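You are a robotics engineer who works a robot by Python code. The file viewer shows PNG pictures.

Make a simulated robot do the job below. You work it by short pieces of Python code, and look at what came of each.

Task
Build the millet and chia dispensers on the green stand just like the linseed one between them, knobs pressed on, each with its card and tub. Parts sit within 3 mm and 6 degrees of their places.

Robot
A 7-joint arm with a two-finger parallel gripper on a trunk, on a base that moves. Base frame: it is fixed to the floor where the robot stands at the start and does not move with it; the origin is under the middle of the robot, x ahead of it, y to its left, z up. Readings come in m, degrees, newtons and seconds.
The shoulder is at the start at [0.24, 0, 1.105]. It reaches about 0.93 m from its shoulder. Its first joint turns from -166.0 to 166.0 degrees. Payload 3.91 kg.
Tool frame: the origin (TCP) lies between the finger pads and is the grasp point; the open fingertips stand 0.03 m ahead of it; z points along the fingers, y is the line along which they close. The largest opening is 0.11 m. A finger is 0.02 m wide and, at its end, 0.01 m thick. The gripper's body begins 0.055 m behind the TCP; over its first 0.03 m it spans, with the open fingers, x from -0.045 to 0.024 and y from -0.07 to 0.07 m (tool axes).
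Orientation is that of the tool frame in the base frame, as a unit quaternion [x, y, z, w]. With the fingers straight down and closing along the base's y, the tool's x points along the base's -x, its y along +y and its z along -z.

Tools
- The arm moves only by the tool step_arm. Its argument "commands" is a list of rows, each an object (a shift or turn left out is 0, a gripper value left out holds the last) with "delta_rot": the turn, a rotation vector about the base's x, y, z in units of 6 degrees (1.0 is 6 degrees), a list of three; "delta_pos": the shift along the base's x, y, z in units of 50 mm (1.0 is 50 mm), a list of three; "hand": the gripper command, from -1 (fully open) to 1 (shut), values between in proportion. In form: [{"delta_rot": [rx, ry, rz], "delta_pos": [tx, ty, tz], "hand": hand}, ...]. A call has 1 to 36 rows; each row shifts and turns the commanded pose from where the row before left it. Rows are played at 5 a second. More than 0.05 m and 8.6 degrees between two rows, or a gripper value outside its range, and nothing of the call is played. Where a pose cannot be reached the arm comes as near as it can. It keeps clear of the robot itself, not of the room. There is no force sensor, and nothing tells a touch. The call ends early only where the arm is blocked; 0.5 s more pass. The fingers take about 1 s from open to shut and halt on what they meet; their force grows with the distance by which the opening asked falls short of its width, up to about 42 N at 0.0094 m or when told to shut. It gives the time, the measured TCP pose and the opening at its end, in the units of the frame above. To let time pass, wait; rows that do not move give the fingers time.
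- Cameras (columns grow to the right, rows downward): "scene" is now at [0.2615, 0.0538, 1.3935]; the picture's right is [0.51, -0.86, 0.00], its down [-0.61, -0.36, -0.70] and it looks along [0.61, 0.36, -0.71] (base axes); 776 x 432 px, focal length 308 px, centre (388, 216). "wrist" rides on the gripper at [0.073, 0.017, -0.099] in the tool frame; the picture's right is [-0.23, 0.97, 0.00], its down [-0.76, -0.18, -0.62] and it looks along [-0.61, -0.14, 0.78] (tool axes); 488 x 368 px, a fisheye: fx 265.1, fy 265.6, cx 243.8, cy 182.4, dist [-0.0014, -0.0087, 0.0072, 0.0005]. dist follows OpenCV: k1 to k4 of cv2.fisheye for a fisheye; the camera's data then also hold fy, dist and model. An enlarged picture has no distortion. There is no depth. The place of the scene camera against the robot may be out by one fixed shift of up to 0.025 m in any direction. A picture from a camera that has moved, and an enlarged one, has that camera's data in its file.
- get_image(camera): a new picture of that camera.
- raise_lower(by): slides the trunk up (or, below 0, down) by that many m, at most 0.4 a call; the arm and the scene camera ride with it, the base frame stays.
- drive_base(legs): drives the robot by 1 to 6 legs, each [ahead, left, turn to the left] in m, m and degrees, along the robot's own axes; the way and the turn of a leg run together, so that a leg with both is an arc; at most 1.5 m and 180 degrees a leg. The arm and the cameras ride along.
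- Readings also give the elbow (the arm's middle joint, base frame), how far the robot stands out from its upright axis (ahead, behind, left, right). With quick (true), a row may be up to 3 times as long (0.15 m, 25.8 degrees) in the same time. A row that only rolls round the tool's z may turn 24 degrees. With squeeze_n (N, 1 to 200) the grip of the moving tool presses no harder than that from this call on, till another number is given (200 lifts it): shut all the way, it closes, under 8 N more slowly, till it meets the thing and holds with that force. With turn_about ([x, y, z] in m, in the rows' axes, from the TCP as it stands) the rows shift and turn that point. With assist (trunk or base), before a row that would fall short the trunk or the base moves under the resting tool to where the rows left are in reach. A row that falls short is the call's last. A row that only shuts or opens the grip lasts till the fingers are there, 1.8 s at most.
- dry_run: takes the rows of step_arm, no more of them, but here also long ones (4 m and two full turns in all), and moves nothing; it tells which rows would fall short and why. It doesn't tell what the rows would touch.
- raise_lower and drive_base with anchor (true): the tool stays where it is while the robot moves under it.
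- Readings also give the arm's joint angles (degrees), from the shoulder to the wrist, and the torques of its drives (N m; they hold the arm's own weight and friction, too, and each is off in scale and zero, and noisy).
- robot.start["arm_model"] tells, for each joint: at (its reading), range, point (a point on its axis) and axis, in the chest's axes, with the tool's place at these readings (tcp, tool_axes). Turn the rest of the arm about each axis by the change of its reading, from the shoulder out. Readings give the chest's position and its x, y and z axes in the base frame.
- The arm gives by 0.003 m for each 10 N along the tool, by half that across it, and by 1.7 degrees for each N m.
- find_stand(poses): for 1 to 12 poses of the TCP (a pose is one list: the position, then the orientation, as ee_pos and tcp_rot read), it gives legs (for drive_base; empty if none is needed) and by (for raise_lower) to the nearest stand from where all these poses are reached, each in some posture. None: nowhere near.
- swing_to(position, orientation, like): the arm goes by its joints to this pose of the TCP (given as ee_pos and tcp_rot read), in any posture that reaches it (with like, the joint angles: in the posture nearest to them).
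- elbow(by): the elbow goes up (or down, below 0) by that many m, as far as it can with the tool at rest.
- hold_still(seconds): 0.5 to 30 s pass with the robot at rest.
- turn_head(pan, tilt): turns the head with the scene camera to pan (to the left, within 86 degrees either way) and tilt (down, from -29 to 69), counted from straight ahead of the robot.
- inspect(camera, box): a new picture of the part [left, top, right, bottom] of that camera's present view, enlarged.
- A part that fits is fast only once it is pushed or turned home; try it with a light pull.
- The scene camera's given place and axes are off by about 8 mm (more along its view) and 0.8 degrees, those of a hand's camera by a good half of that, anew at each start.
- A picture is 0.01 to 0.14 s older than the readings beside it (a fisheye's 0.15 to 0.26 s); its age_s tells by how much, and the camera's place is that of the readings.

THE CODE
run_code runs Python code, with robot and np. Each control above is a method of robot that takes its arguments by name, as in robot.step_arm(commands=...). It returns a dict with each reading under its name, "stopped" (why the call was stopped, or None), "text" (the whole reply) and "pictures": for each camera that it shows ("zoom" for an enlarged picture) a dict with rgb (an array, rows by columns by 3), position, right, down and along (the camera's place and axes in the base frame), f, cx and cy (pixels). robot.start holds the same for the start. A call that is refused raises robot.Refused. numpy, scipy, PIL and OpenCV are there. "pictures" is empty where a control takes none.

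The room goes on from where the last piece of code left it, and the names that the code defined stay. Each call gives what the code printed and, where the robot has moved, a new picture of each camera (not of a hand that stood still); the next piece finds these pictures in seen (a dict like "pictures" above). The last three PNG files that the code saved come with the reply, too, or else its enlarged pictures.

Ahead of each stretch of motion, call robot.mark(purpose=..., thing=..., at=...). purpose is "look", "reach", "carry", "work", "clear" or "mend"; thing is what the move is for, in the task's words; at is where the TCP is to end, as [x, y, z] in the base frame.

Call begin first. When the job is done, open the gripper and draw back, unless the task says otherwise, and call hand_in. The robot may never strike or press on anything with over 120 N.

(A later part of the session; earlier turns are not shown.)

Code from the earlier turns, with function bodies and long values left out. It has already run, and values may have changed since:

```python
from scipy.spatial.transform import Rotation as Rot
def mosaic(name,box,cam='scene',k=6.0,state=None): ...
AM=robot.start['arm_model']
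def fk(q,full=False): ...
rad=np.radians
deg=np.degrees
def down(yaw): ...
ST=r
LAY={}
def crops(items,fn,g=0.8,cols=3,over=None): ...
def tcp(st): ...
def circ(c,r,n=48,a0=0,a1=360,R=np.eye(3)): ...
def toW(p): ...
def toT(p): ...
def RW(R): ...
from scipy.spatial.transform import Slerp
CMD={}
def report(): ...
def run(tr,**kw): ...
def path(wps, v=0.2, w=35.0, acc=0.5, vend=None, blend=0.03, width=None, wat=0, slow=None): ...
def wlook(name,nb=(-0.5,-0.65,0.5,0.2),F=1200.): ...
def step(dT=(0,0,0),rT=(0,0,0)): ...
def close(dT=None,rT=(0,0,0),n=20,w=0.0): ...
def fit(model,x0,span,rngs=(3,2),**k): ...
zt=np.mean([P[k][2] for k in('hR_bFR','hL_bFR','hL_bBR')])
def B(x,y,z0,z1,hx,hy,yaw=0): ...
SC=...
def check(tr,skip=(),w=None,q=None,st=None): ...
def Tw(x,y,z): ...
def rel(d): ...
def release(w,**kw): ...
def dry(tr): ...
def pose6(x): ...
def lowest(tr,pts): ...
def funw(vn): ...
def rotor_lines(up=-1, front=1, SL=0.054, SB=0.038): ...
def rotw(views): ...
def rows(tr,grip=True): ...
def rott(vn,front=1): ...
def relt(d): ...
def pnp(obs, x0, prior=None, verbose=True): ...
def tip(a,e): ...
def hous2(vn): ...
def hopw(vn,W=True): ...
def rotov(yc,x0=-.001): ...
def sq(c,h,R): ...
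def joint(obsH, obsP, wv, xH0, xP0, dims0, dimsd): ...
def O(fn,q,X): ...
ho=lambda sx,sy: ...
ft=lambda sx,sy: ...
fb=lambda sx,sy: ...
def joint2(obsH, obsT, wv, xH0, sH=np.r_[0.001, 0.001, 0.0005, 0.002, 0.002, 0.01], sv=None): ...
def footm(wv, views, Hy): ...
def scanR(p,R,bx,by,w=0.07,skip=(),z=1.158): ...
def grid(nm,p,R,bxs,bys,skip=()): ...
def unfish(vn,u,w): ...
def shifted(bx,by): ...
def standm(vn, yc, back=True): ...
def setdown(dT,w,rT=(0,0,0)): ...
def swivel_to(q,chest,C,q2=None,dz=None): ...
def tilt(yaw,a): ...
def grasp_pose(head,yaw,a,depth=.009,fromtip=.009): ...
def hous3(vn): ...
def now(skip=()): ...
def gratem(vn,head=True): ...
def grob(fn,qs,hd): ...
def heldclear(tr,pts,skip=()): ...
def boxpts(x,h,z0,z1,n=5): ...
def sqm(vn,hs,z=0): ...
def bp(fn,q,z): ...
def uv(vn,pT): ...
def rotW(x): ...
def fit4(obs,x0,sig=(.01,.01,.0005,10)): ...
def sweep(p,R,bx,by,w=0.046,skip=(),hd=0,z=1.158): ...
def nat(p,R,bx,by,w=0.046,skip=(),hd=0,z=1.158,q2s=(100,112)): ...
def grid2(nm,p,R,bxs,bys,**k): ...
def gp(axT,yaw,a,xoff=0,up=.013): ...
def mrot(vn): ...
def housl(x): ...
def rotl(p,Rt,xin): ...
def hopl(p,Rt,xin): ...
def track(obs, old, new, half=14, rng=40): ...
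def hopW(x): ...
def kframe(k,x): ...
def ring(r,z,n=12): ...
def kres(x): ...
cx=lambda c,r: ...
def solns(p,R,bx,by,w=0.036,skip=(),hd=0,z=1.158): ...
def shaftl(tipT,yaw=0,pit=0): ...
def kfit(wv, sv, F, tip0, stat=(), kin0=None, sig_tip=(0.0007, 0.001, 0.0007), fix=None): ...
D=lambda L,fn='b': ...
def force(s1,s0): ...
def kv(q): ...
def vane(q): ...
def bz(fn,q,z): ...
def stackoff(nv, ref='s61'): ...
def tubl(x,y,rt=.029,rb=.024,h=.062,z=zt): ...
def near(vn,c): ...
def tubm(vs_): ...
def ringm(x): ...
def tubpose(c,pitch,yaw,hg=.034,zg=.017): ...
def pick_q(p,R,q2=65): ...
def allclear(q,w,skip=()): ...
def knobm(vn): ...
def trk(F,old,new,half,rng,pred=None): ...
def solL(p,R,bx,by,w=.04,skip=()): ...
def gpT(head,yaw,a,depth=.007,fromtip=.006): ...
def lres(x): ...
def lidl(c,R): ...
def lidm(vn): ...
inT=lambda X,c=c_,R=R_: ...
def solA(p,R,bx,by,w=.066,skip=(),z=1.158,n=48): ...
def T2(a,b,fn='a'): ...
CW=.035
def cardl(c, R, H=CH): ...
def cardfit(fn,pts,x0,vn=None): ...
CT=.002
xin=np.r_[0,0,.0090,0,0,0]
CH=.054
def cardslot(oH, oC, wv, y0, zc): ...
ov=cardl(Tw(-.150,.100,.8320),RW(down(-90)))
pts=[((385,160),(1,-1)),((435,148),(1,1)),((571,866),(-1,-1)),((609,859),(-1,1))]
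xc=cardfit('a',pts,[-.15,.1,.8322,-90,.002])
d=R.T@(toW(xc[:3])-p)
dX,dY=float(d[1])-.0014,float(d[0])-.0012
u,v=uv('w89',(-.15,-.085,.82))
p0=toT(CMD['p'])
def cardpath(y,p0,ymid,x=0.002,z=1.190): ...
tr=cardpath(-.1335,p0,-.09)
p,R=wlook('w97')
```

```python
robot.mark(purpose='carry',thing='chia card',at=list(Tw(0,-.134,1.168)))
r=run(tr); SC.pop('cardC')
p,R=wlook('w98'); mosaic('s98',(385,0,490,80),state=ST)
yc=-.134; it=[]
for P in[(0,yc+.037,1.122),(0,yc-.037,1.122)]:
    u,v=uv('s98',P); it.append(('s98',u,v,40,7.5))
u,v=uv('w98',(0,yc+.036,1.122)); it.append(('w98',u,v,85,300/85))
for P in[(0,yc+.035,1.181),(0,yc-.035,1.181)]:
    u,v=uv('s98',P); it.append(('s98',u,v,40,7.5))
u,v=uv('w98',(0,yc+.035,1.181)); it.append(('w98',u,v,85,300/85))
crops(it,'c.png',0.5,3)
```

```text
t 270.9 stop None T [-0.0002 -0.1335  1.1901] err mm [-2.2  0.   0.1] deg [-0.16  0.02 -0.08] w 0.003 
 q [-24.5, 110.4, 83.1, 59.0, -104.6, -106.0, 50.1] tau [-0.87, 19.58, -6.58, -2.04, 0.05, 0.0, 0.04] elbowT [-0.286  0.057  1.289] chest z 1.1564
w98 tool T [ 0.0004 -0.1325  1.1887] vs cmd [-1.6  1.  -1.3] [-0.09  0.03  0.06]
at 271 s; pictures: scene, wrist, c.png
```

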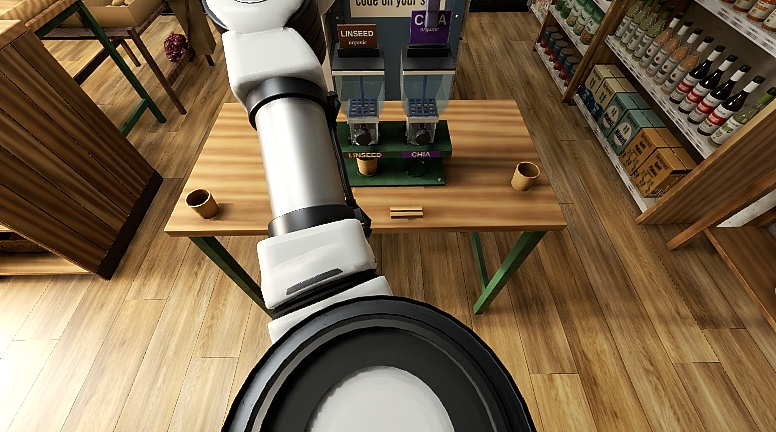

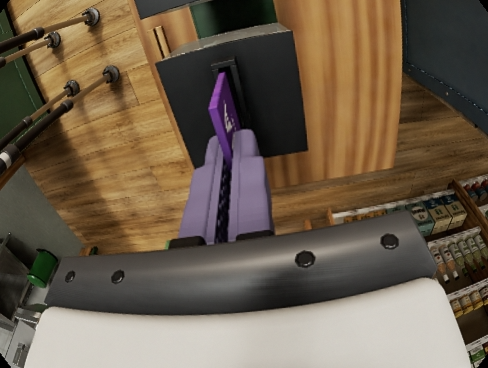

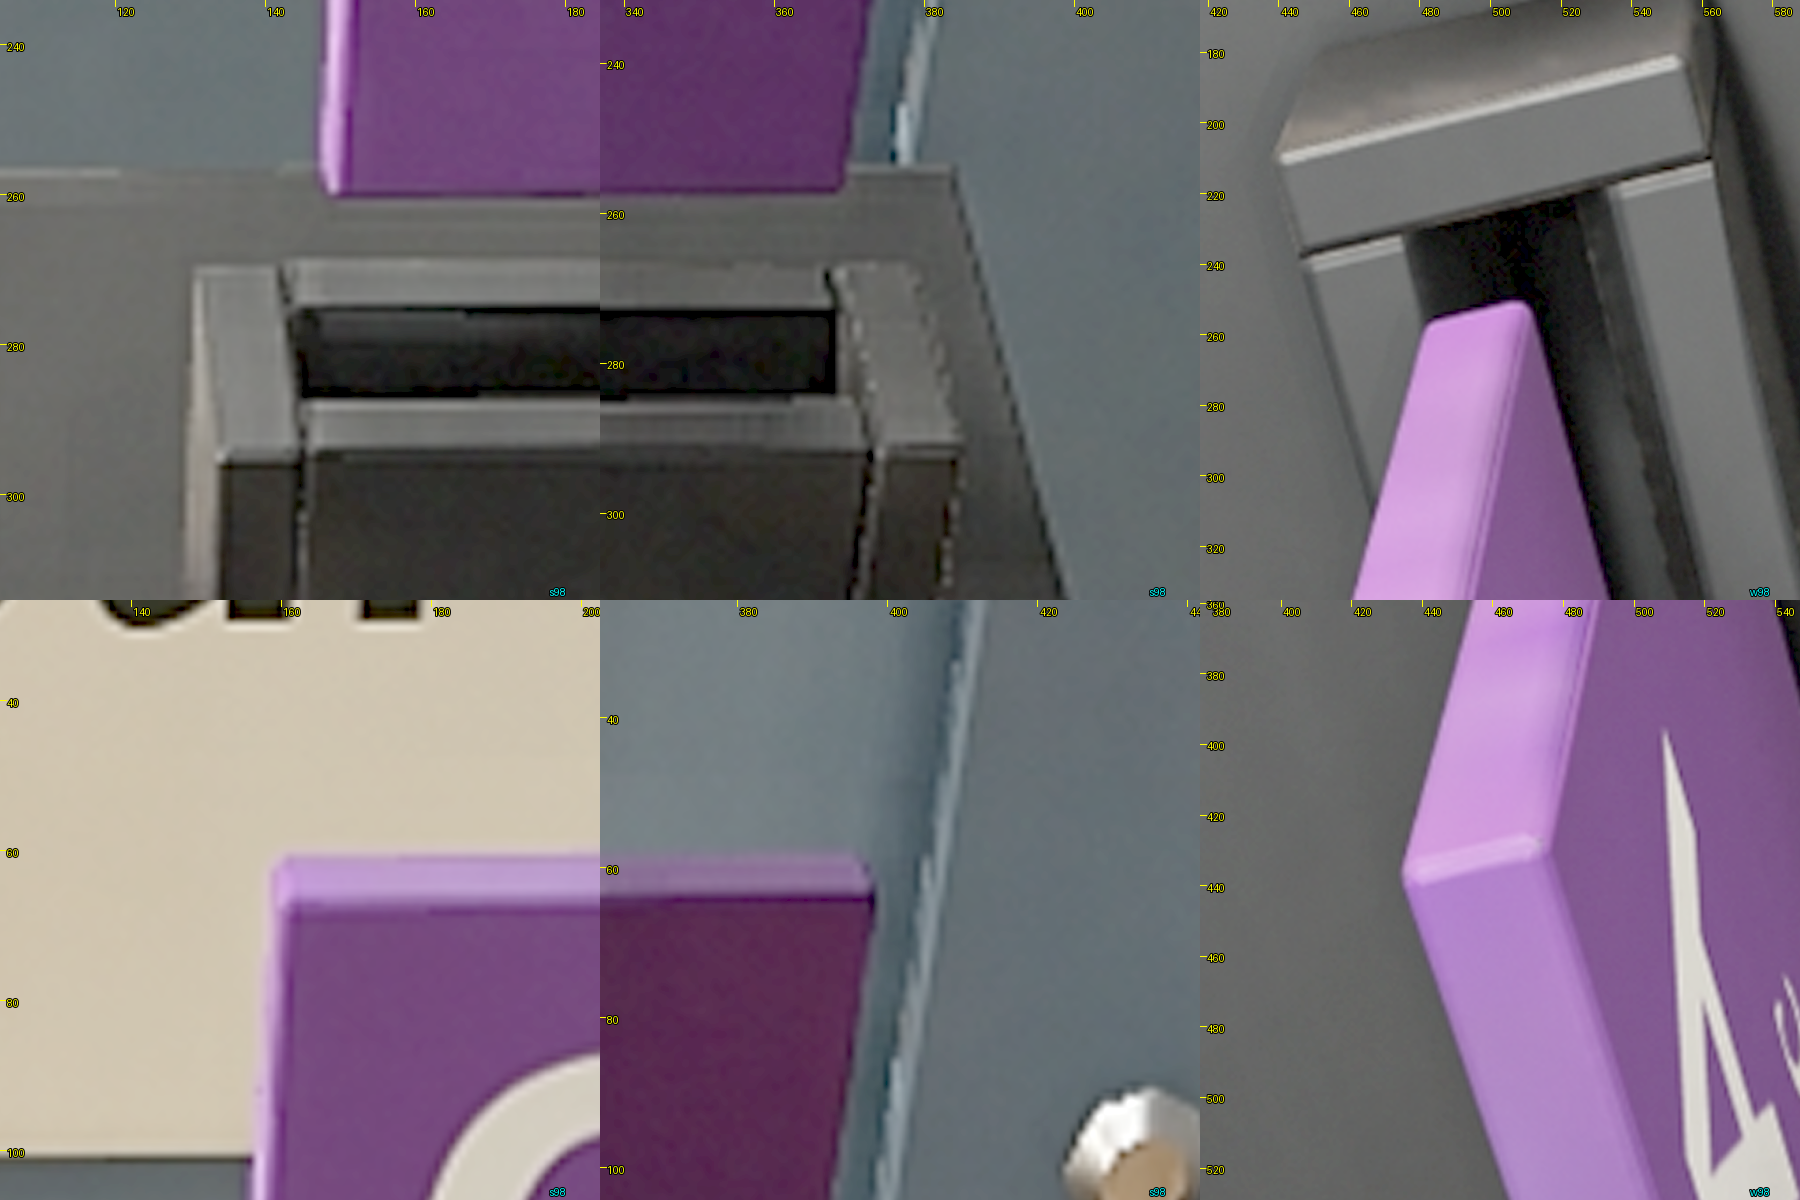

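```python
oH=[O('c',(217,461),[2,-1,0]),O('c',(964,447),[-2,-1,0]),O('c',(195,266),[2,1,0]),O('c',(913,261),[-2,1,0]),O('c',(303,459),[1,-1,0]),O('c',(873,449),[-1,-1,0]),O('c',(281,264),[1,1,0]),O('c',(828,263),[-1,1,0]),
    O('c',(1276,159),[2,-1,0]),O('c',(1680,56),[2,1,0]),O('c',(1303,257),[1,-1,0]),O('c',(1710,157),[1,1,0]),O('c',(1322,48),[2,-1,1])]
oC=[O('c',(334,197),[1,-1,0]),O('c',(843,192),[-1,-1,0]),O('c',(281,910),[1,-1,1]),O('c',(275,857),[1,1,1]),O('c',(877,897),[-1,-1,1]),O('c',(860,853),[-1,1,1]),
    O('c',(1427,321),[1,-1,0]),O('c',(1528,297),[1,1,0]),O('c',(1402,877),[1,-1,1]),O('c',(1552,843),[1,1,1])]
x=cardslot(oH,oC,'w98',-.134,1.1275)
```

```text
slot [ 0.     -0.1329  1.1196] 0.3 card [-0.0002 -0.1328  1.1274] [0.31 0.19 1.24] SL,CH [0.0363 0.0543] pv [-0.7 -0.6 -1.4] 
 res [ 0.4 -0.9 -1.4  0.1  0.5  0.5 -1.2  0.4 -0.3 -0.7  0.  -0.  -0.4  0.7 -0.4  0.3 -0.6  0.1  1.8  0.3 -0.4  0.   0.3  0.2 -1.   1.  -0.4  0.1  0.7 -0.2  0.3 -0.8 -0.   0.3  0.9  0.1  1.   0.1 -0.8
  0.2  0.7 -0.6 -0.1 -0.3 -0.1 -0.5] 
 card-slot mm [-0.19  0.16  7.83]
at 271 s; pictures: none, as the robot has not moved
```

```python
tr=[step((0,0,-0.003)),step((0,0,-0.0058))]
r=run(tr)
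p,R=wlook('w99'); mosaic('s99',(385,0,490,80),state=ST)
it=[(n.replace('98','99'),*a) for n,*a in LAY['c'][0]][:3]
crops(it,'d.png',0.5,3)
```

```text
t 271.7 stop None T [ 0.0004 -0.1354  1.1833] err mm [-1.6 -1.9 -0.9] deg [-0.16  0.02 -0.08] w 0.003 
 q [-24.7, 109.9, 83.1, 59.7, -104.3, -105.6, 49.7] tau [-1.36, 19.12, -6.55, -1.57, 0.01, 0.12, -0.02] elbowT [-0.288  0.058  1.286] chest z 1.1564
w99 tool T [ 0.0002 -0.1345  1.1832] vs cmd [-1.8 -1.  -1. ] [-0.12 -0.    0.05]
at 272 s; pictures: scene, wrist, d.png
```

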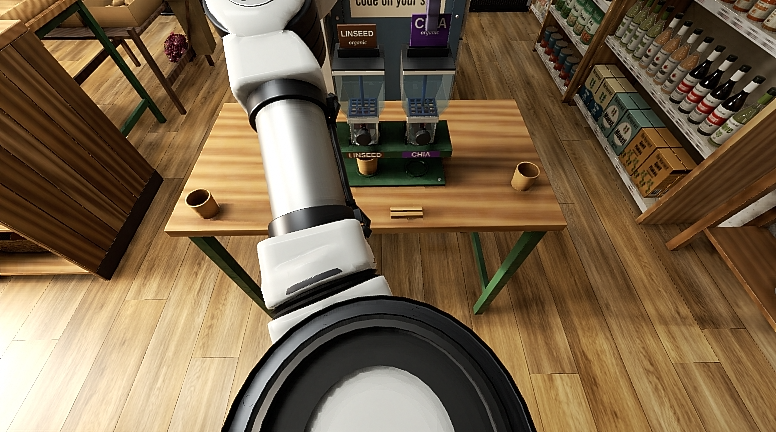

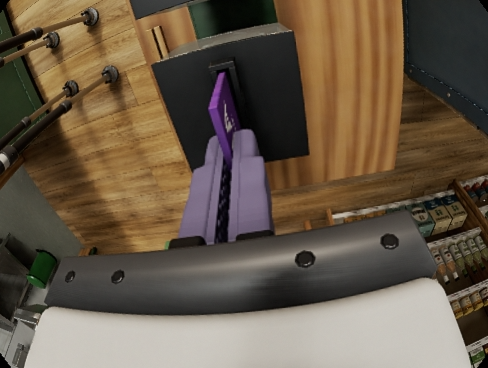

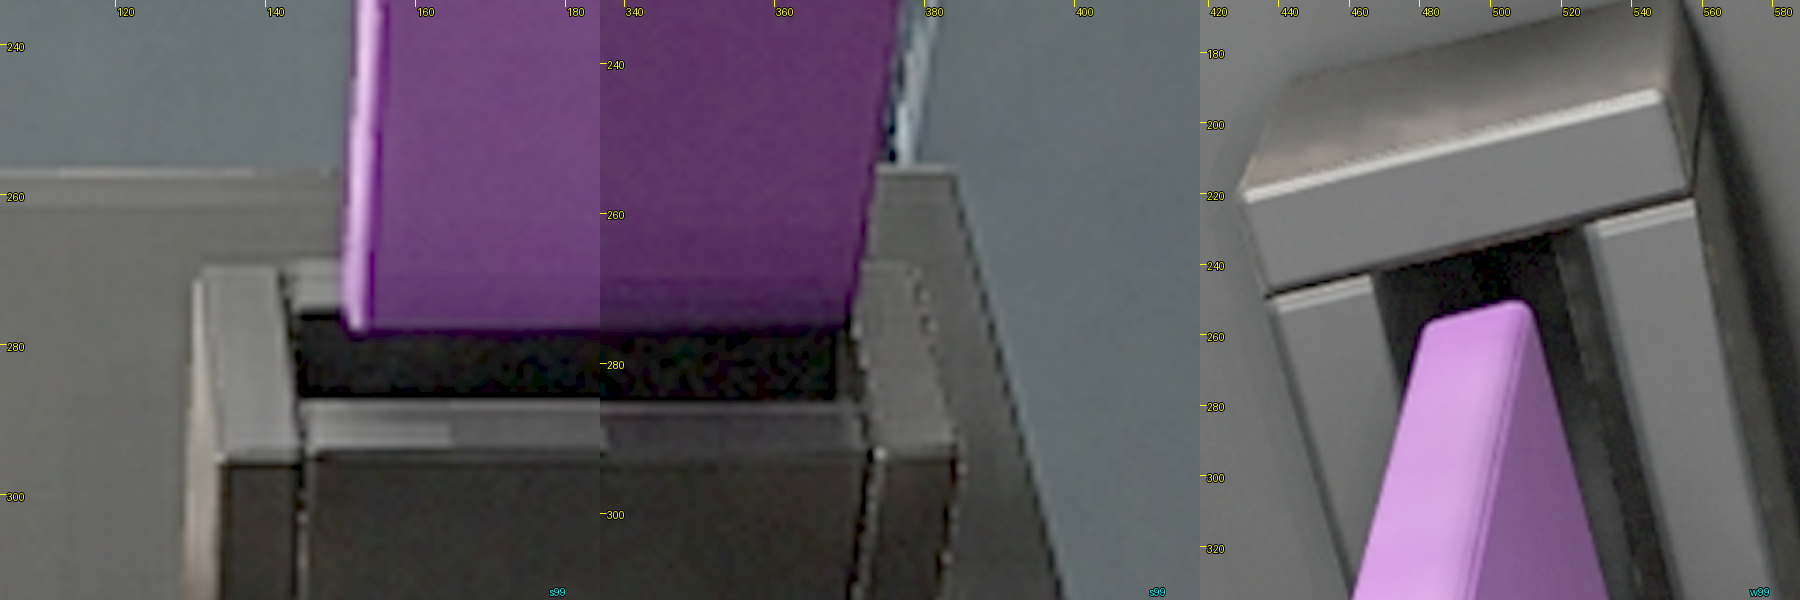

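```python
s0=ST
tr=[step((0,0.001,-0.0003)),step((0,0.001,-0.003))]
r=run(tr); print(force(ST,s0))
p,R=wlook('w100'); mosaic('s100',(385,0,490,80),state=ST)
it=[(n.replace('98','100'),*a) for n,*a in LAY['c'][0]][:3]
crops(it,'d.png',0.5,3)
```

```text
t 272.4 stop None T [-0.0001 -0.1335  1.1803] err mm [-2.1 -1.  -0.9] deg [-0.16  0.02 -0.08] w 0.003 
 q [-25.0, 109.6, 83.1, 60.3, -104.1, -105.3, 49.5] tau [-1.52, 19.53, -6.75, -1.73, -0.04, 0.09, -0.04] elbowT [-0.285  0.062  1.282] chest z 1.1564
[-0.2  0.1  0.8]
w100 tool T [ 0.0007 -0.134   1.1802] vs cmd [-1.3 -1.5 -1. ] [-0.11  0.01 -0.02]
at 272 s; pictures: scene, wrist, d.png
```

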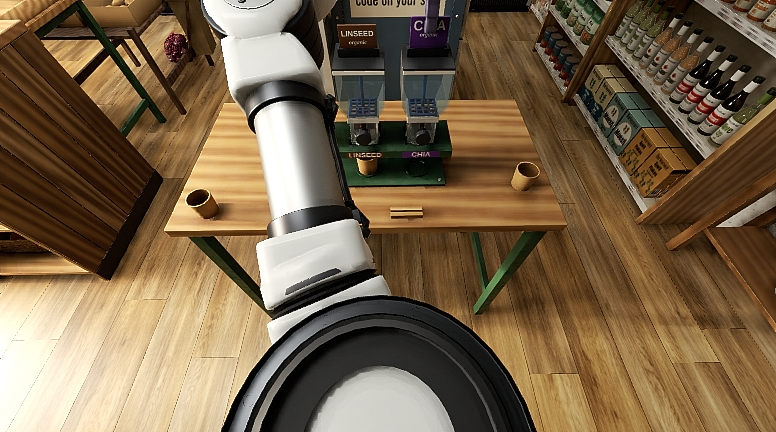

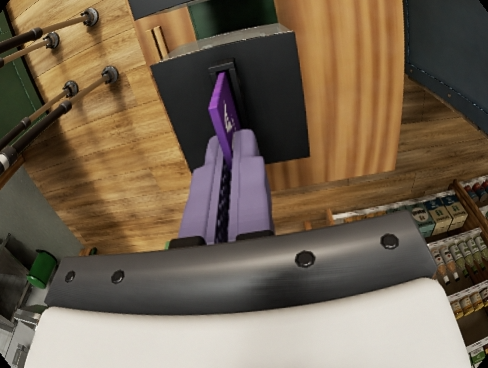

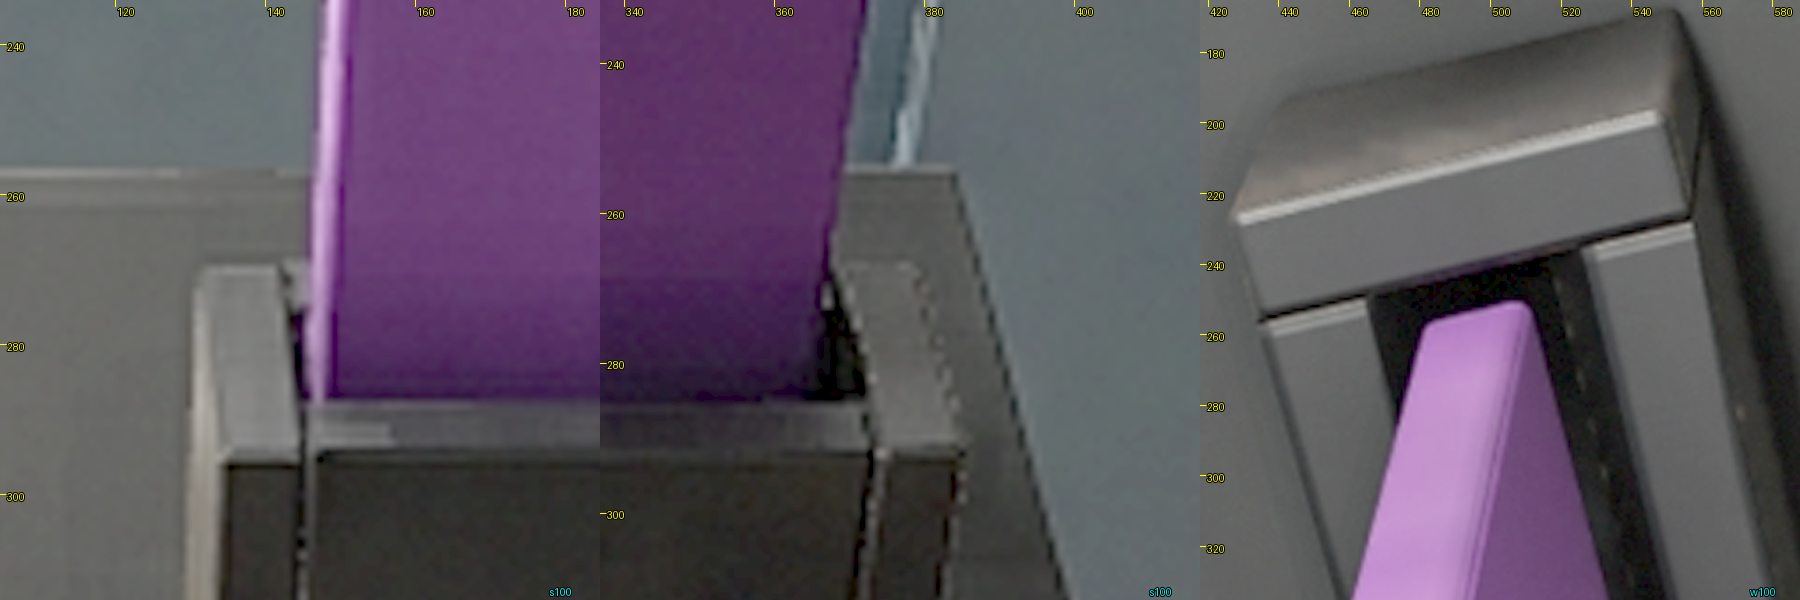

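```python
s0=ST
tr=[step((0,-.0003,-0.004)),step((0,-.0003,-0.009)),step((0,-.0003,-0.0132))]
r=run(tr); print(force(ST,s0))
mosaic('s101',(320,0,490,80),state=ST)
u2,v2=uv('s101',(0,-.134,1.13)); u,v=uv('s101',(0,0,1.13))
crops([('s101',u,v,180,429/180),('s101',u2,v2,180,429/180)],'a.png',0.55,2,over=cardl(Tw(0.0003,-.133,1.1593),RW(down(-90)))+cardl(Tw(0.0003,0,1.1593),RW(down(-90))))
```

```text
t 273.5 stop None T [-0.0003 -0.1342  1.1683] err mm [-2.3 -1.4  0.3] deg [-0.16  0.02 -0.08] w 0.003 
 q [-25.7, 108.5, 83.1, 62.0, -103.6, -104.4, 48.7] tau [-1.09, 19.11, -6.5, -2.24, -0.04, 0.03, 0.03] elbowT [-0.29   0.068  1.277] chest z 1.1564
[-0.  -0.1 -0.7]
at 273 s; pictures: scene, wrist, a.png
```

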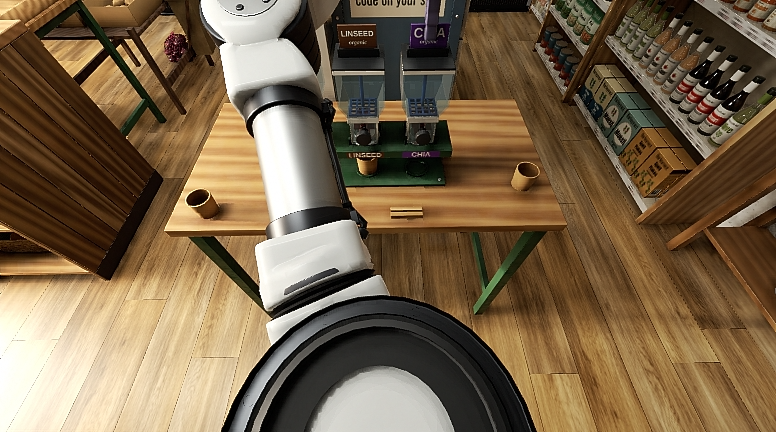

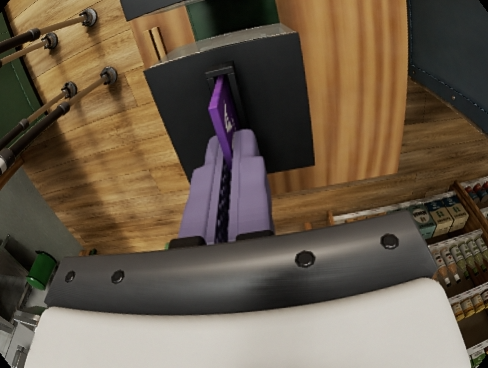

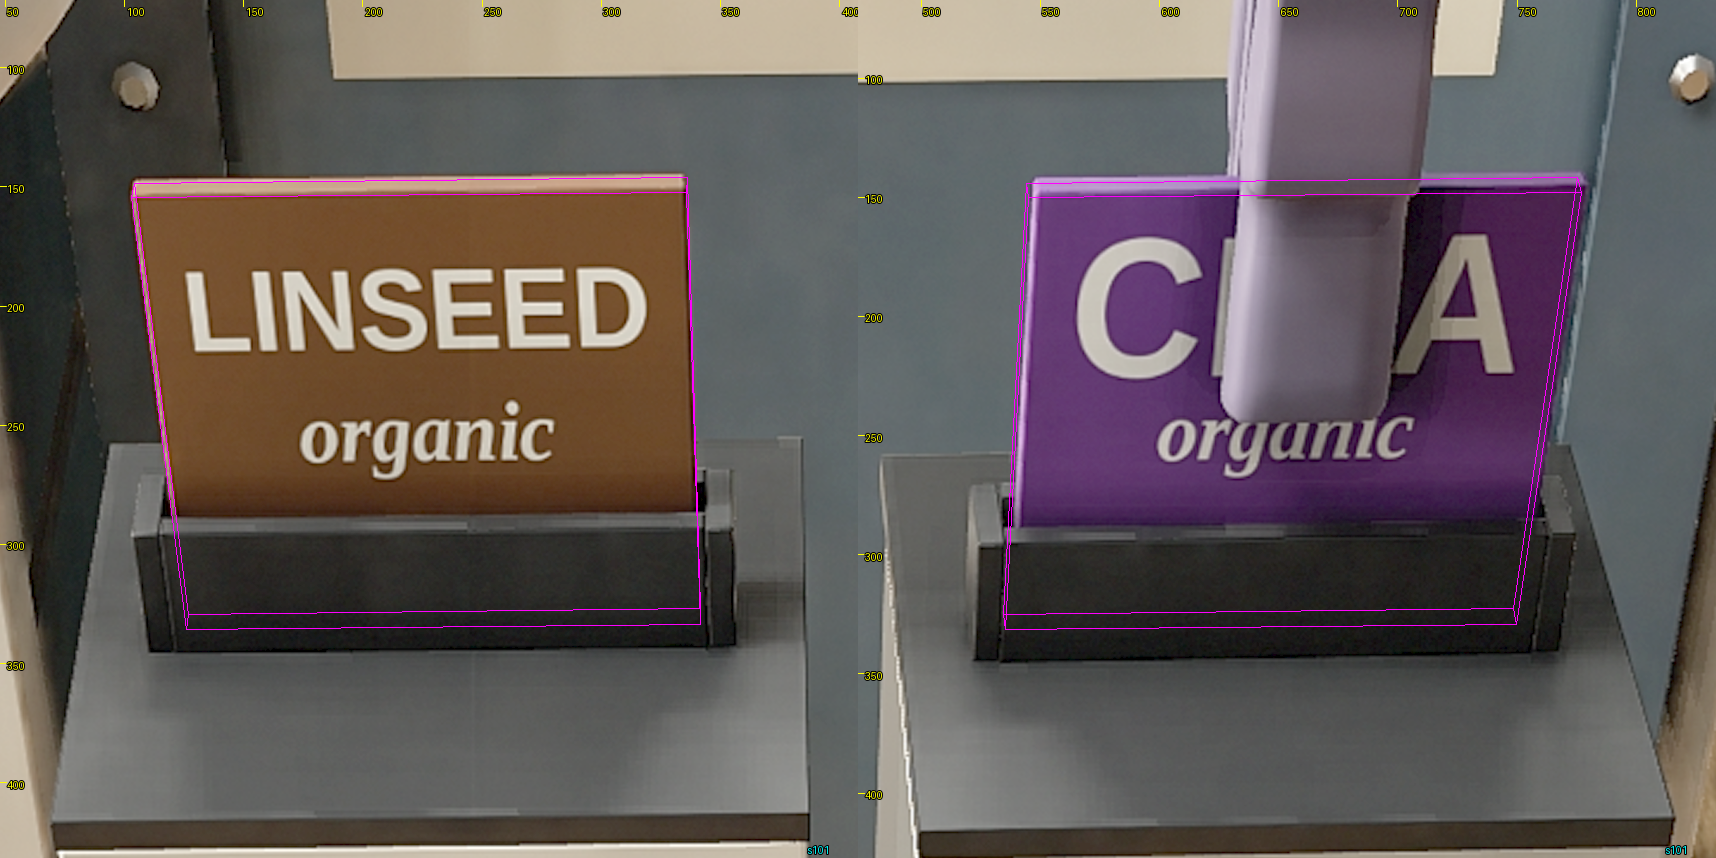

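```python
robot.mark(purpose='clear',thing='chia card',at=list(CMD['p']))
r=release(0.024); report()
SC['crdC']=B(0,-.134,1.12,1.160,.003,.035)
mosaic('s102',(485,140,565,210),state=ST); mosaic('s103',(165,170,245,235),state=ST); mosaic('s104',(335,130,465,230),state=ST)
xR=fit(tubm(['s102']),[-.0578,-.4154,.058,.0286,.0243],[.003,.003,.0002,.0002,.0002])
xL=fit(tubm(['s103']),[-.1319,.4051,.058,.0286,.0243],[.003,.003,.0002,.0002,.0002])
it=[]
for vn,P in(('s102',(*xR[:2],.81)),('s103',(*xL[:2],.81)),('s104',(0,0,.81)),('s104',(0,-.135,.80))):
    u,v=uv(vn,P); it.append((vn,u,v,130,3.))
crops(it,'a.png',0.6,2,over=tubl(*xR[:2],.0286,.0243,.058)+tubl(*xL[:2],.0286,.0243,.058)+tubl(0,0,.0286,.0243,.058,.788)+[toW(circ([0,-.135,.7925],.028))])
for k,v_ in SC.items(): print(k,(v_[0]-v_[1]).round(4),(v_[0]+v_[1]).round(4))
```

```text
t 274.2 stop None T [-0.0003 -0.1341  1.1682] err mm [-2.3 -1.3  0.2] deg [-0.16  0.02 -0.08] w 0.0242 
 q [-25.7, 108.5, 83.1, 62.0, -103.6, -104.4, 48.7] tau [-1.06, 19.57, -6.62, -1.75, -0.04, 0.03, 0.01] elbowT [-0.29   0.068  1.277] chest z 1.1564
score 0.94 {'s102': (0.29, 0.85)} [-0.0573 -0.4156  0.0579  0.0286  0.0241]
score 0.92 {'s103': (0.44, 0.86)} [-0.1327  0.4043  0.0578  0.0286  0.0243]
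table [-0.195 -0.5    0.74 ] [0.335  0.5    0.7786]
plate [-0.085  -0.212   0.7786] [0.065 0.212 0.788]
deck [-0.055 -0.212  0.881] [0.061  0.212  0.9031]
wall [ 0.047  -0.212   0.7815] [0.063  0.212  0.9053]
postL [0.038  0.1225 0.9053] [0.048  0.1465 0.9593]
postR [ 0.038  -0.1465  0.9053] [ 0.048  -0.1225  0.9593]
linH [-0.036  -0.036   0.9053] [0.036 0.036 1.   ]
linK [-0.068 -0.018  0.93 ] [-0.032  0.018  0.968]
lin [-0.05 -0.05  1.  ] [0.05  0.05  1.107]
linC [-0.005 -0.04   1.107] [0.011 0.04  1.163]
tubL [-0.1589  0.3781  0.7786] [-0.1049  0.4321  0.8366]
tubR [-0.0848 -0.4424  0.7786] [-0.0308 -0.3884  0.8366]
houC [-0.032  -0.1671  0.903 ] [ 0.032  -0.1031  0.9805]
hopC [-0.049 -0.183  0.985] [ 0.049 -0.085  1.103]
houM [-0.032   0.103   0.9031] [0.032  0.167  0.9806]
door [ 0.423 -0.5    0.   ] [0.477 0.5   2.   ]
shelf [0.355 0.13  0.   ] [0.745 0.47  2.   ]
hopM [-0.048   0.0865  0.985 ] [0.05   0.1845 1.103 ]
knobC [-0.065 -0.153  0.928] [-0.035 -0.117  0.965]
tubN [-0.027 -0.027  0.788] [0.027 0.027 0.846]
holdC [-0.166   0.06    0.7786] [-0.134  0.14   0.794]
holdM [-0.166  -0.14    0.7786] [-0.134 -0.06   0.794]
knobM [-0.065  0.117  0.928] [-0.035  0.153  0.965]
lidM [-0.0494  0.0856  1.1   ] [0.0494 0.1844 1.105 ]
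lidMh [-0.008  0.095  1.105] [0.008 0.175 1.121]
lidC [-0.0494 -0.1834  1.1   ] [ 0.0494 -0.0846  1.105 ]
lidCh [-0.008 -0.174  1.105] [ 0.008 -0.094  1.121]
crdM [-0.003  0.1    1.12 ] [0.003 0.17  1.16 ]
crdC [-0.003 -0.169  1.12 ] [ 0.003 -0.099  1.16 ]
at 274 s; pictures: scene, wrist, a.png
```

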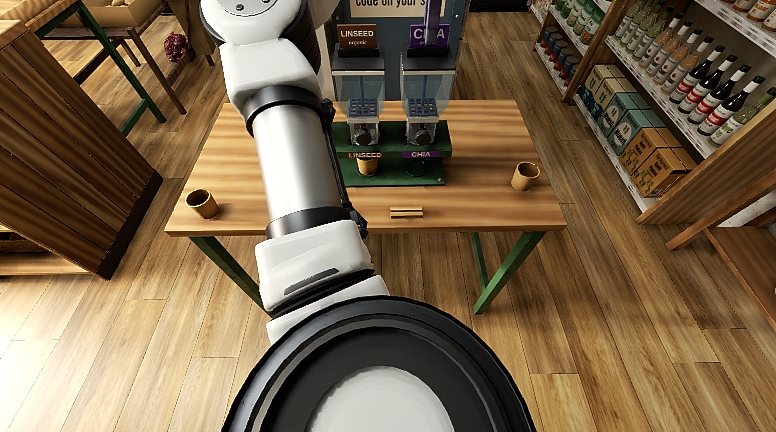

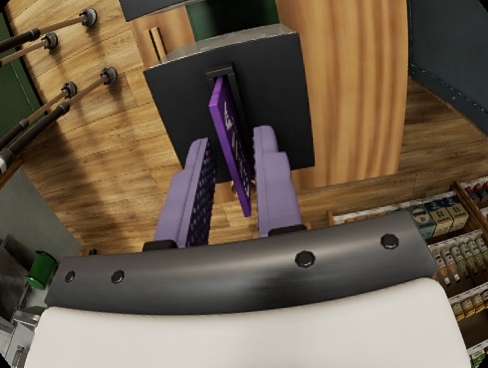

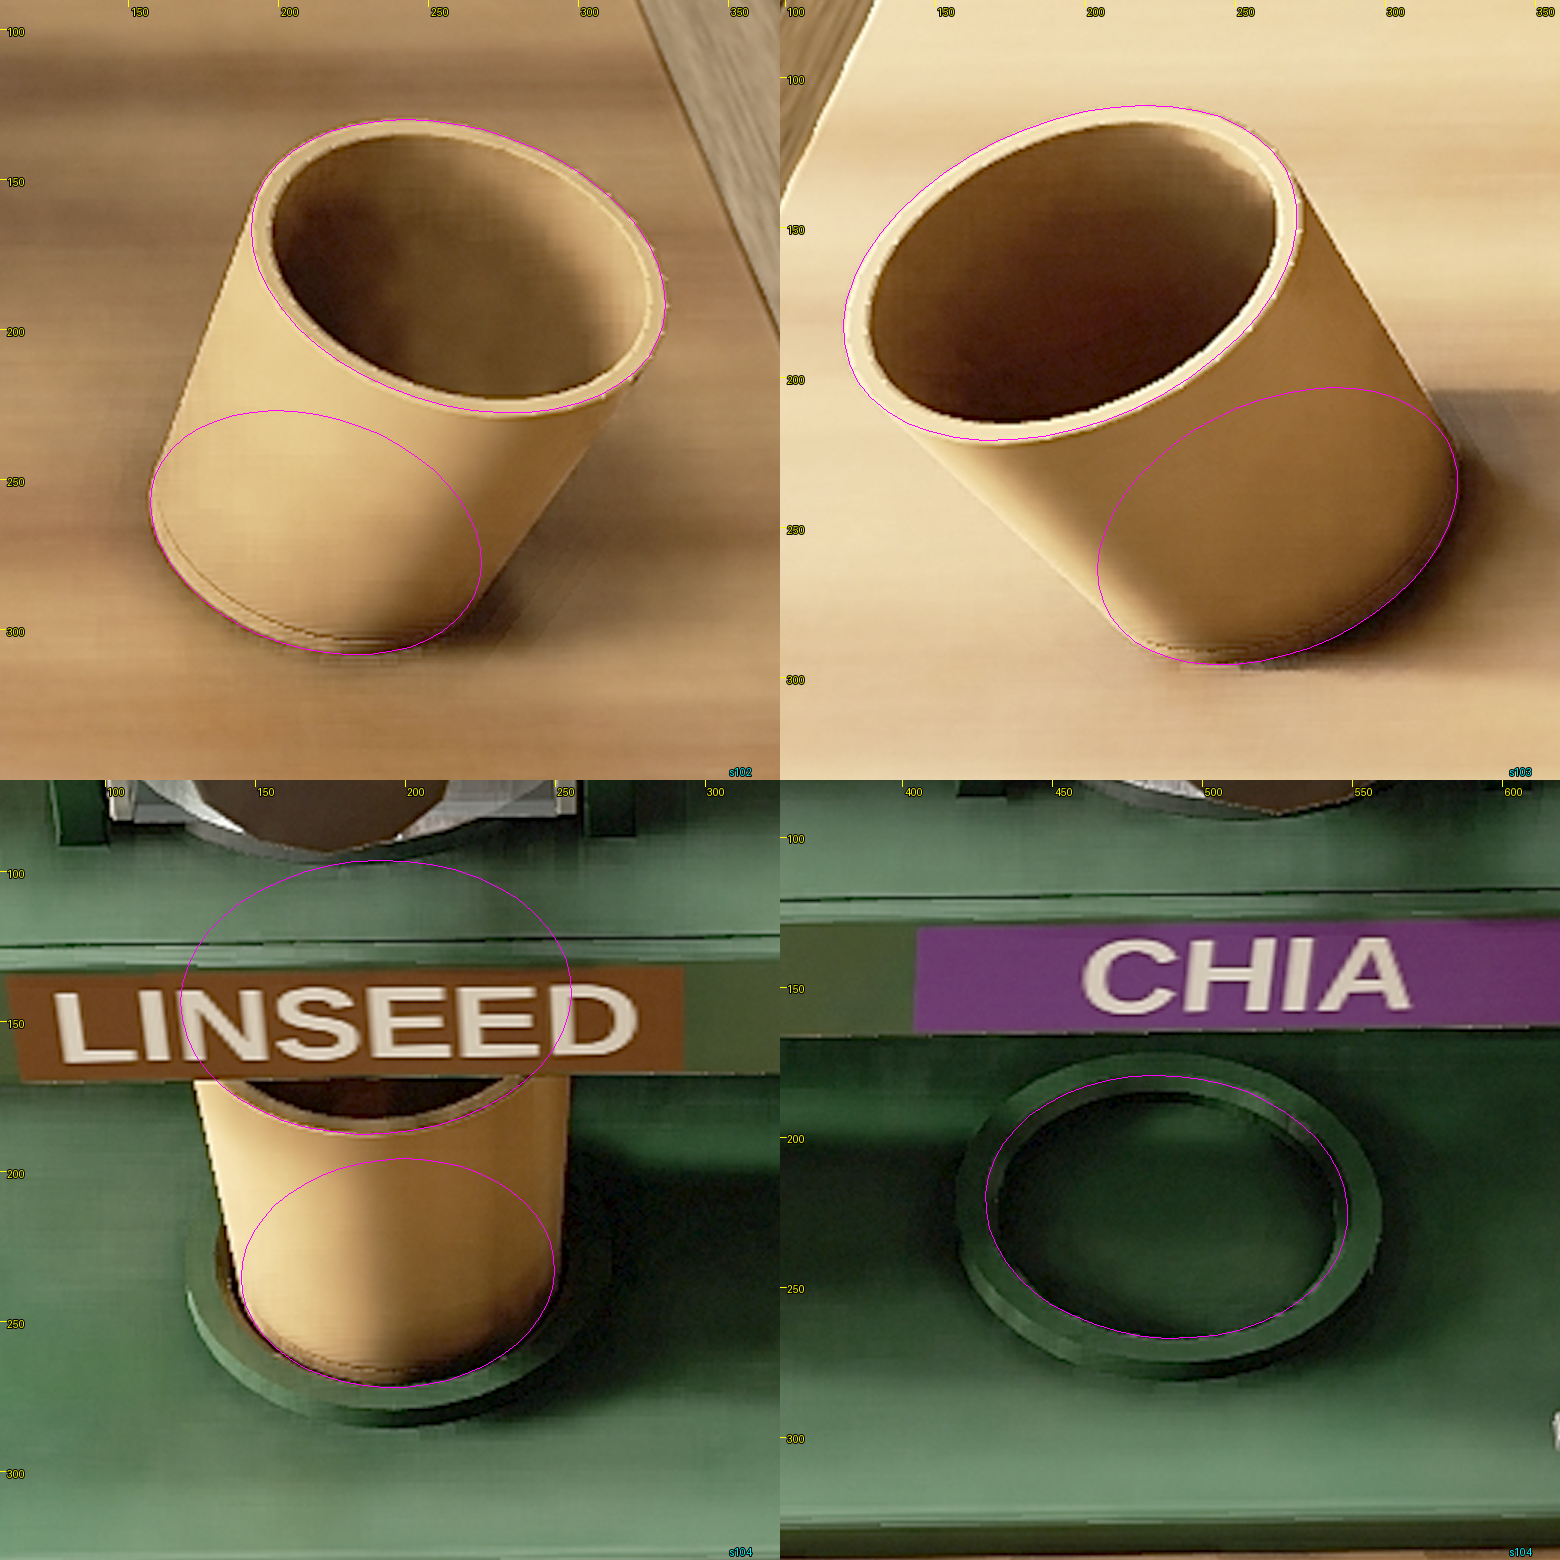

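```python
HG=.0355; PT=14.
SC['tubR']=B(xR[0],xR[1],zt,zt+.058,.027,.027); SC['tubL']=B(xL[0],xL[1],zt,zt+.058,.027,.027)
yR=-15
pg,Rg=tubpose((xR[0],xR[1],zt),PT,yR,hg=HG); print(pg.round(4))
pre=pg-Rg[:,2]*.055+[0,0,.004]; pre2=pg-Rg[:,2]*.09+[0,0,.04]
sl=Slerp([0,1],Rot.from_matrix([CMD['R'],RW(Rg)])); print(deg((Rot.from_matrix(RW(Rg))*Rot.from_matrix(CMD['R']).inv()).magnitude()))
tr=path([(rel((0,0,.044)),None),(Tw(-.03,-.20,1.212),sl(.12).as_matrix()),(Tw(-.10,-.32,1.12),sl(.42).as_matrix()),(Tw(*pre2),RW(Rg)),(Tw(*pre),RW(Rg))],v=0.22,w=40,acc=.4,blend=0.018,width=0.075,wat=0.15,slow=(0.015,0.06))
Q=check(tr); dry(tr)
chest=np.array(ST['chest position']); C=np.array(ST['chest axes']).T
print([allclear(q,t[2])[0] for q,t in zip(Q,tr)])
print(deg(Q[::2]).round(0)); print([toT(t[0]).round(4).tolist() for t in tr[:4]])
```

```text
[-0.0732 -0.4114  0.8182]
123.1663272044207
Traceback (most recent call last):
  File "code36", line 35, in check
    Q=simq(rad(st['joint angles']) if q is None else q,[(p,R) for p,R,_ in tr],chest,C); best={}
  File "code34", line 25, in simq
    p,R,J=jac(q); e=np.r_[pt-p,Rot.from_matrix(Rt@R.T).as_rotvec()]
          ~~~^^^
  File "code34", line 19, in jac
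    p,R,pts,ax=fk(q,True); return p,R,np.r_[np.cross(ax,p-pts).T,ax.T]
               ~~^^^^^^^^
  File "code8", line 18, in fk
    pts.append(R@PT[i]+t); axs.append(R@AX[i])
                 ~~^^^
TypeError: 'float' object is not subscriptable
at 274 s; pictures: none, as the robot has not moved
```

```python
import linecache,re
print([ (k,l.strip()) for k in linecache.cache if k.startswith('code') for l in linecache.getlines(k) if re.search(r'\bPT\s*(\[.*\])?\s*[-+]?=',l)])
PT=np.array(AM['point']); PITCH=14.
chest=np.array(ST['chest position']); C=np.array(ST['chest axes']).T
pp,RR=fk(rad(ST['joint angles'])); print('model check',(chest+C@pp-tcp(ST)[0]).round(4))
Q=check(tr); dry(tr)
print([allclear(q,t[2])[0] for q,t in zip(Q,tr)])
print(deg(Q[::2]).round(0)); print([toT(t[0]).round(4).tolist() for t in tr[:4]])
```

```text
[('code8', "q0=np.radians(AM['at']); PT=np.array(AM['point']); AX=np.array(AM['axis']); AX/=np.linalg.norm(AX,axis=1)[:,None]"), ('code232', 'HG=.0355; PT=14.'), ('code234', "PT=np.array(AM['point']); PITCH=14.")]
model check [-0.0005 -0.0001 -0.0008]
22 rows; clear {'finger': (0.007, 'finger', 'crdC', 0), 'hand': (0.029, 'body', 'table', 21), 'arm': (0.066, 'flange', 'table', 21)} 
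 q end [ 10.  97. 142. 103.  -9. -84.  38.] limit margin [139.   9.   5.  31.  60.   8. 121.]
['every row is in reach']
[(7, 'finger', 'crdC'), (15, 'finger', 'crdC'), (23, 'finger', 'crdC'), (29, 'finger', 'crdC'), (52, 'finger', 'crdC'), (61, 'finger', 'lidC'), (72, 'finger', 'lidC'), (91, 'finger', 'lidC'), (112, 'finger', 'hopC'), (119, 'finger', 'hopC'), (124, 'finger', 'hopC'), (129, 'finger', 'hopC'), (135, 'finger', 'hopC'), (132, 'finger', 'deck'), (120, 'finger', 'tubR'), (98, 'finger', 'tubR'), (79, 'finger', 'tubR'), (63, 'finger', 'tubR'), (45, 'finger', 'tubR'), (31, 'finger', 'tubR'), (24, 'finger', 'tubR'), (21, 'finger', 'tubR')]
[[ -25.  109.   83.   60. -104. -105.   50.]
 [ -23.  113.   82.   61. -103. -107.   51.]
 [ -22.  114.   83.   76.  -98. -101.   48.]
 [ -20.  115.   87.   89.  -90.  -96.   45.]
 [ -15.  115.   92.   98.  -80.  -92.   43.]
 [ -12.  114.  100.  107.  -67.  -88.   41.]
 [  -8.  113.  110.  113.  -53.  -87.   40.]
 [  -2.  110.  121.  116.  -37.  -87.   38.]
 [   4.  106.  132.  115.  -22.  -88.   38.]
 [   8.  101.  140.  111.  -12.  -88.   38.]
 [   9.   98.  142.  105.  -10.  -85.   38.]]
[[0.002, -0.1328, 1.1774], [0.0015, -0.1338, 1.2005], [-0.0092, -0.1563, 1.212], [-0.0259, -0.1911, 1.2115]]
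at 274 s; pictures: scene, wrist
```

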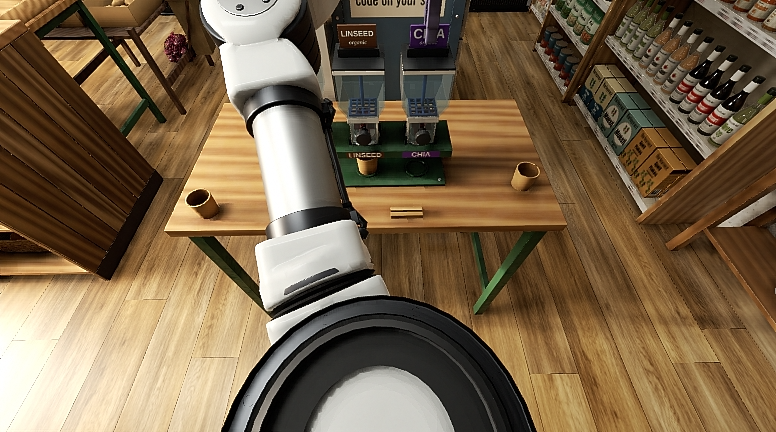

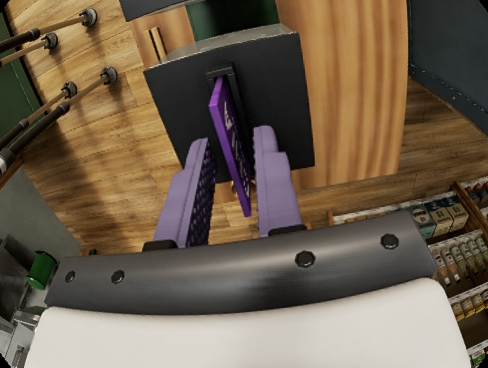

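```python
robot.mark(purpose='reach',thing='tub for chia',at=list(Tw(*pg)))
r=run(tr)
p,R=wlook('w105',nb=(-0.65,-0.68,0.55,0.25)); mosaic('s105',(485,140,565,210),state=ST)
print(now())
def tubw(vs_,z=None):
    z=zt if z is None else z
    def m(x):
        L=[]
        for vn in vs_:
            a=near(vn,x); L+=[(vn,toW(circ([x[0],x[1],x[2]+.058],.0286,n=60))),(vn,toW(circ([x[0],x[1],x[2]+.058],.0259,n=60))),(vn,toW(circ([x[0],x[1],x[2]],.0243,n=20,a0=a-55,a1=a+55)))]
        return L
    return m
x=fit(tubw(['w105']),[xR[0],xR[1],zt],[.004,.004,.003])
u,v=uv('w105',(*xR[:2],.81))
crops([('w105',u,v,400,1.2)],'a.png',0.7,1,over=[l for _,l in tubw(['w105'])(x)])
```

```text
t 279.1 stop None T [-0.1256 -0.3998  0.8368] err mm [-0.8 -2.2  1.3] deg [ 0.03 -0.04  0.1 ] w 0.0751 
 q [0.0, 87.6, 130.6, 103.5, -0.2, -85.7, 51.4] tau [-0.99, 16.15, -6.5, -0.42, 1.0, -0.56, -0.1] elbowT [-0.254 -0.079  1.116] chest z 1.1558
w105 tool T [-0.1261 -0.3993  0.8359] vs cmd [-1.3 -1.7  0.4] [ 0.05 -0.07 -0.04]
{'finger': (0.019, 'finger', 'tubR'), 'hand': (0.031, 'body', 'table'), 'arm': (0.068, 'flange', 'table')}
score 0.95 {'w105': (0.81, 0.54)} [-0.0563 -0.4144  0.7809]
at 279 s; pictures: scene, wrist, a.png
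```

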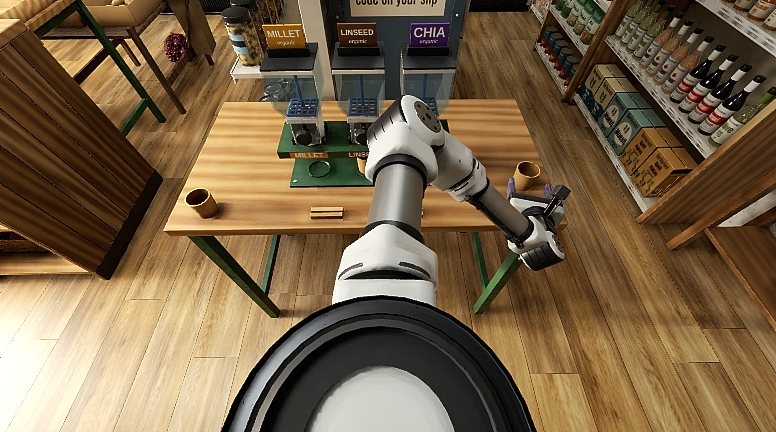

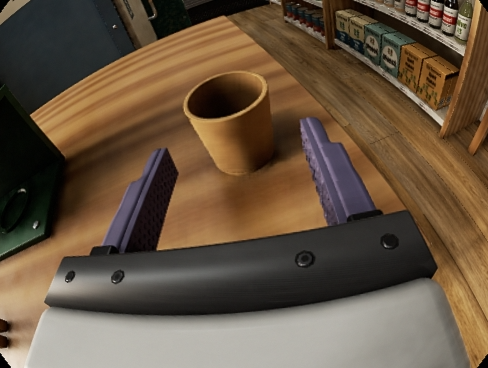

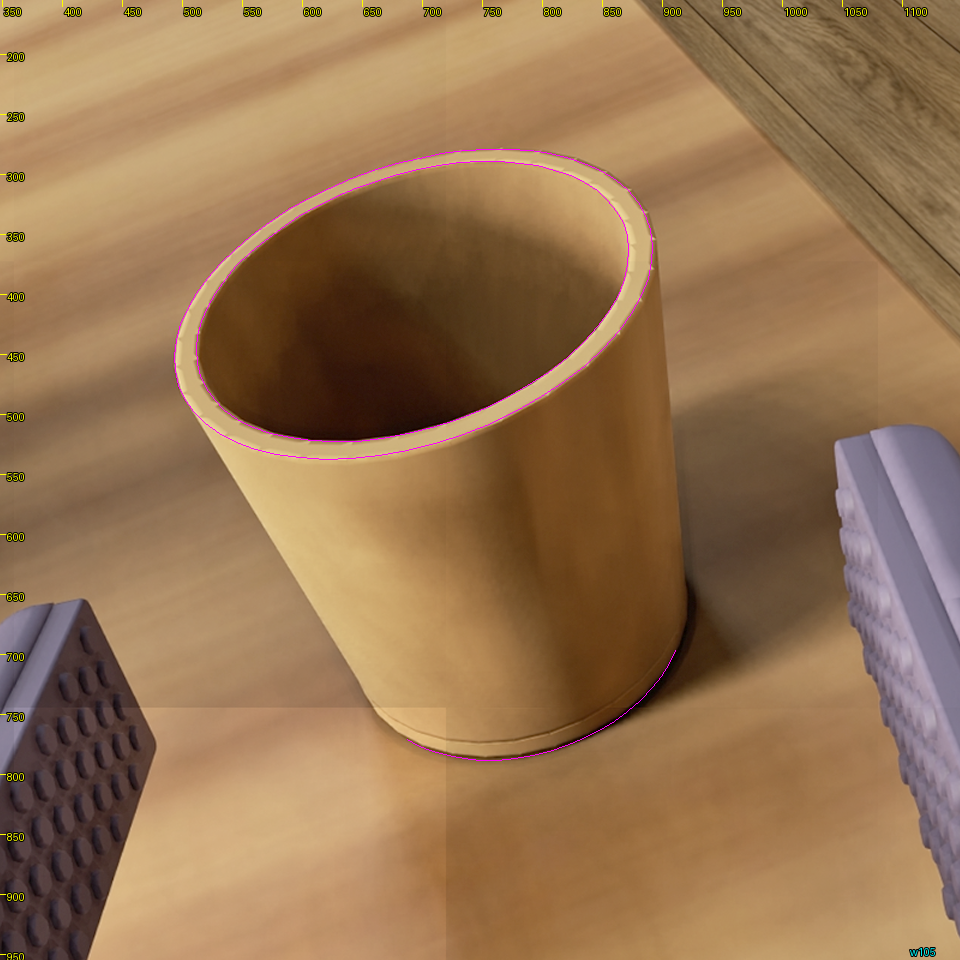

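```python
pt,_=tubpose(x[:3],PITCH,yR,hg=HG); d=pt-toT(p); print(d.round(4))
d=d-np.array([.0005,.001,0])
tr=path([(rel(d*[.55,.55,.85]),None),(rel(d),None)],v=0.08,blend=0.01,slow=(0.008,0.03))
check(tr,skip=('tubR',))
r=run(tr)
p,R=wlook('w106',nb=(-0.65,-0.68,0.55,0.25))
x=fit(tubw(['w106']),x,[.003,.003,.003]); print('in tool',(R.T@(toW(x[:3]+[0,0,HG])-p)).round(4)); print(now(skip=('tubR',)))
```

```text
[ 0.0538 -0.0109 -0.0154]
6 rows; clear {'finger': (0.026, 'finger', 'table', 4), 'hand': (0.014, 'body', 'table', 4), 'arm': (0.034, 'flange', 'table', 5)} 
 q end [  1.  86. 131.  92.   0. -77.  51.] limit margin [163.  37.  16.  45. 164.  31. 121.]
t 280.6 stop None T [-0.0734 -0.4119  0.8206] err mm [-2.  -2.5  0.5] deg [ 0.01 -0.03 -0.06] w 0.0751 
 q [-0.6, 83.3, 128.1, 92.5, 2.6, -76.9, 54.3] tau [-1.15, 17.5, -7.03, -0.6, 0.76, -0.51, 0.01] elbowT [-0.254 -0.077  1.09 ] chest z 1.1573
w106 tool T [-0.0735 -0.4105  0.8205] vs cmd [-2.  -1.   0.4] [0.06 0.04 0.05]
score 0.95 {'w106': (1.33, 0.41)} [-0.0555 -0.415   0.7799]
in tool [-0.0004 -0.0003  0.0192]
{'finger': (0.026, 'finger', 'table'), 'hand': (0.014, 'body', 'table'), 'arm': (0.035, 'flange', 'table')}
at 281 s; pictures: scene, wrist, 2119_zoom.png, 2120_zoom.png, 2121_zoom.png
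```

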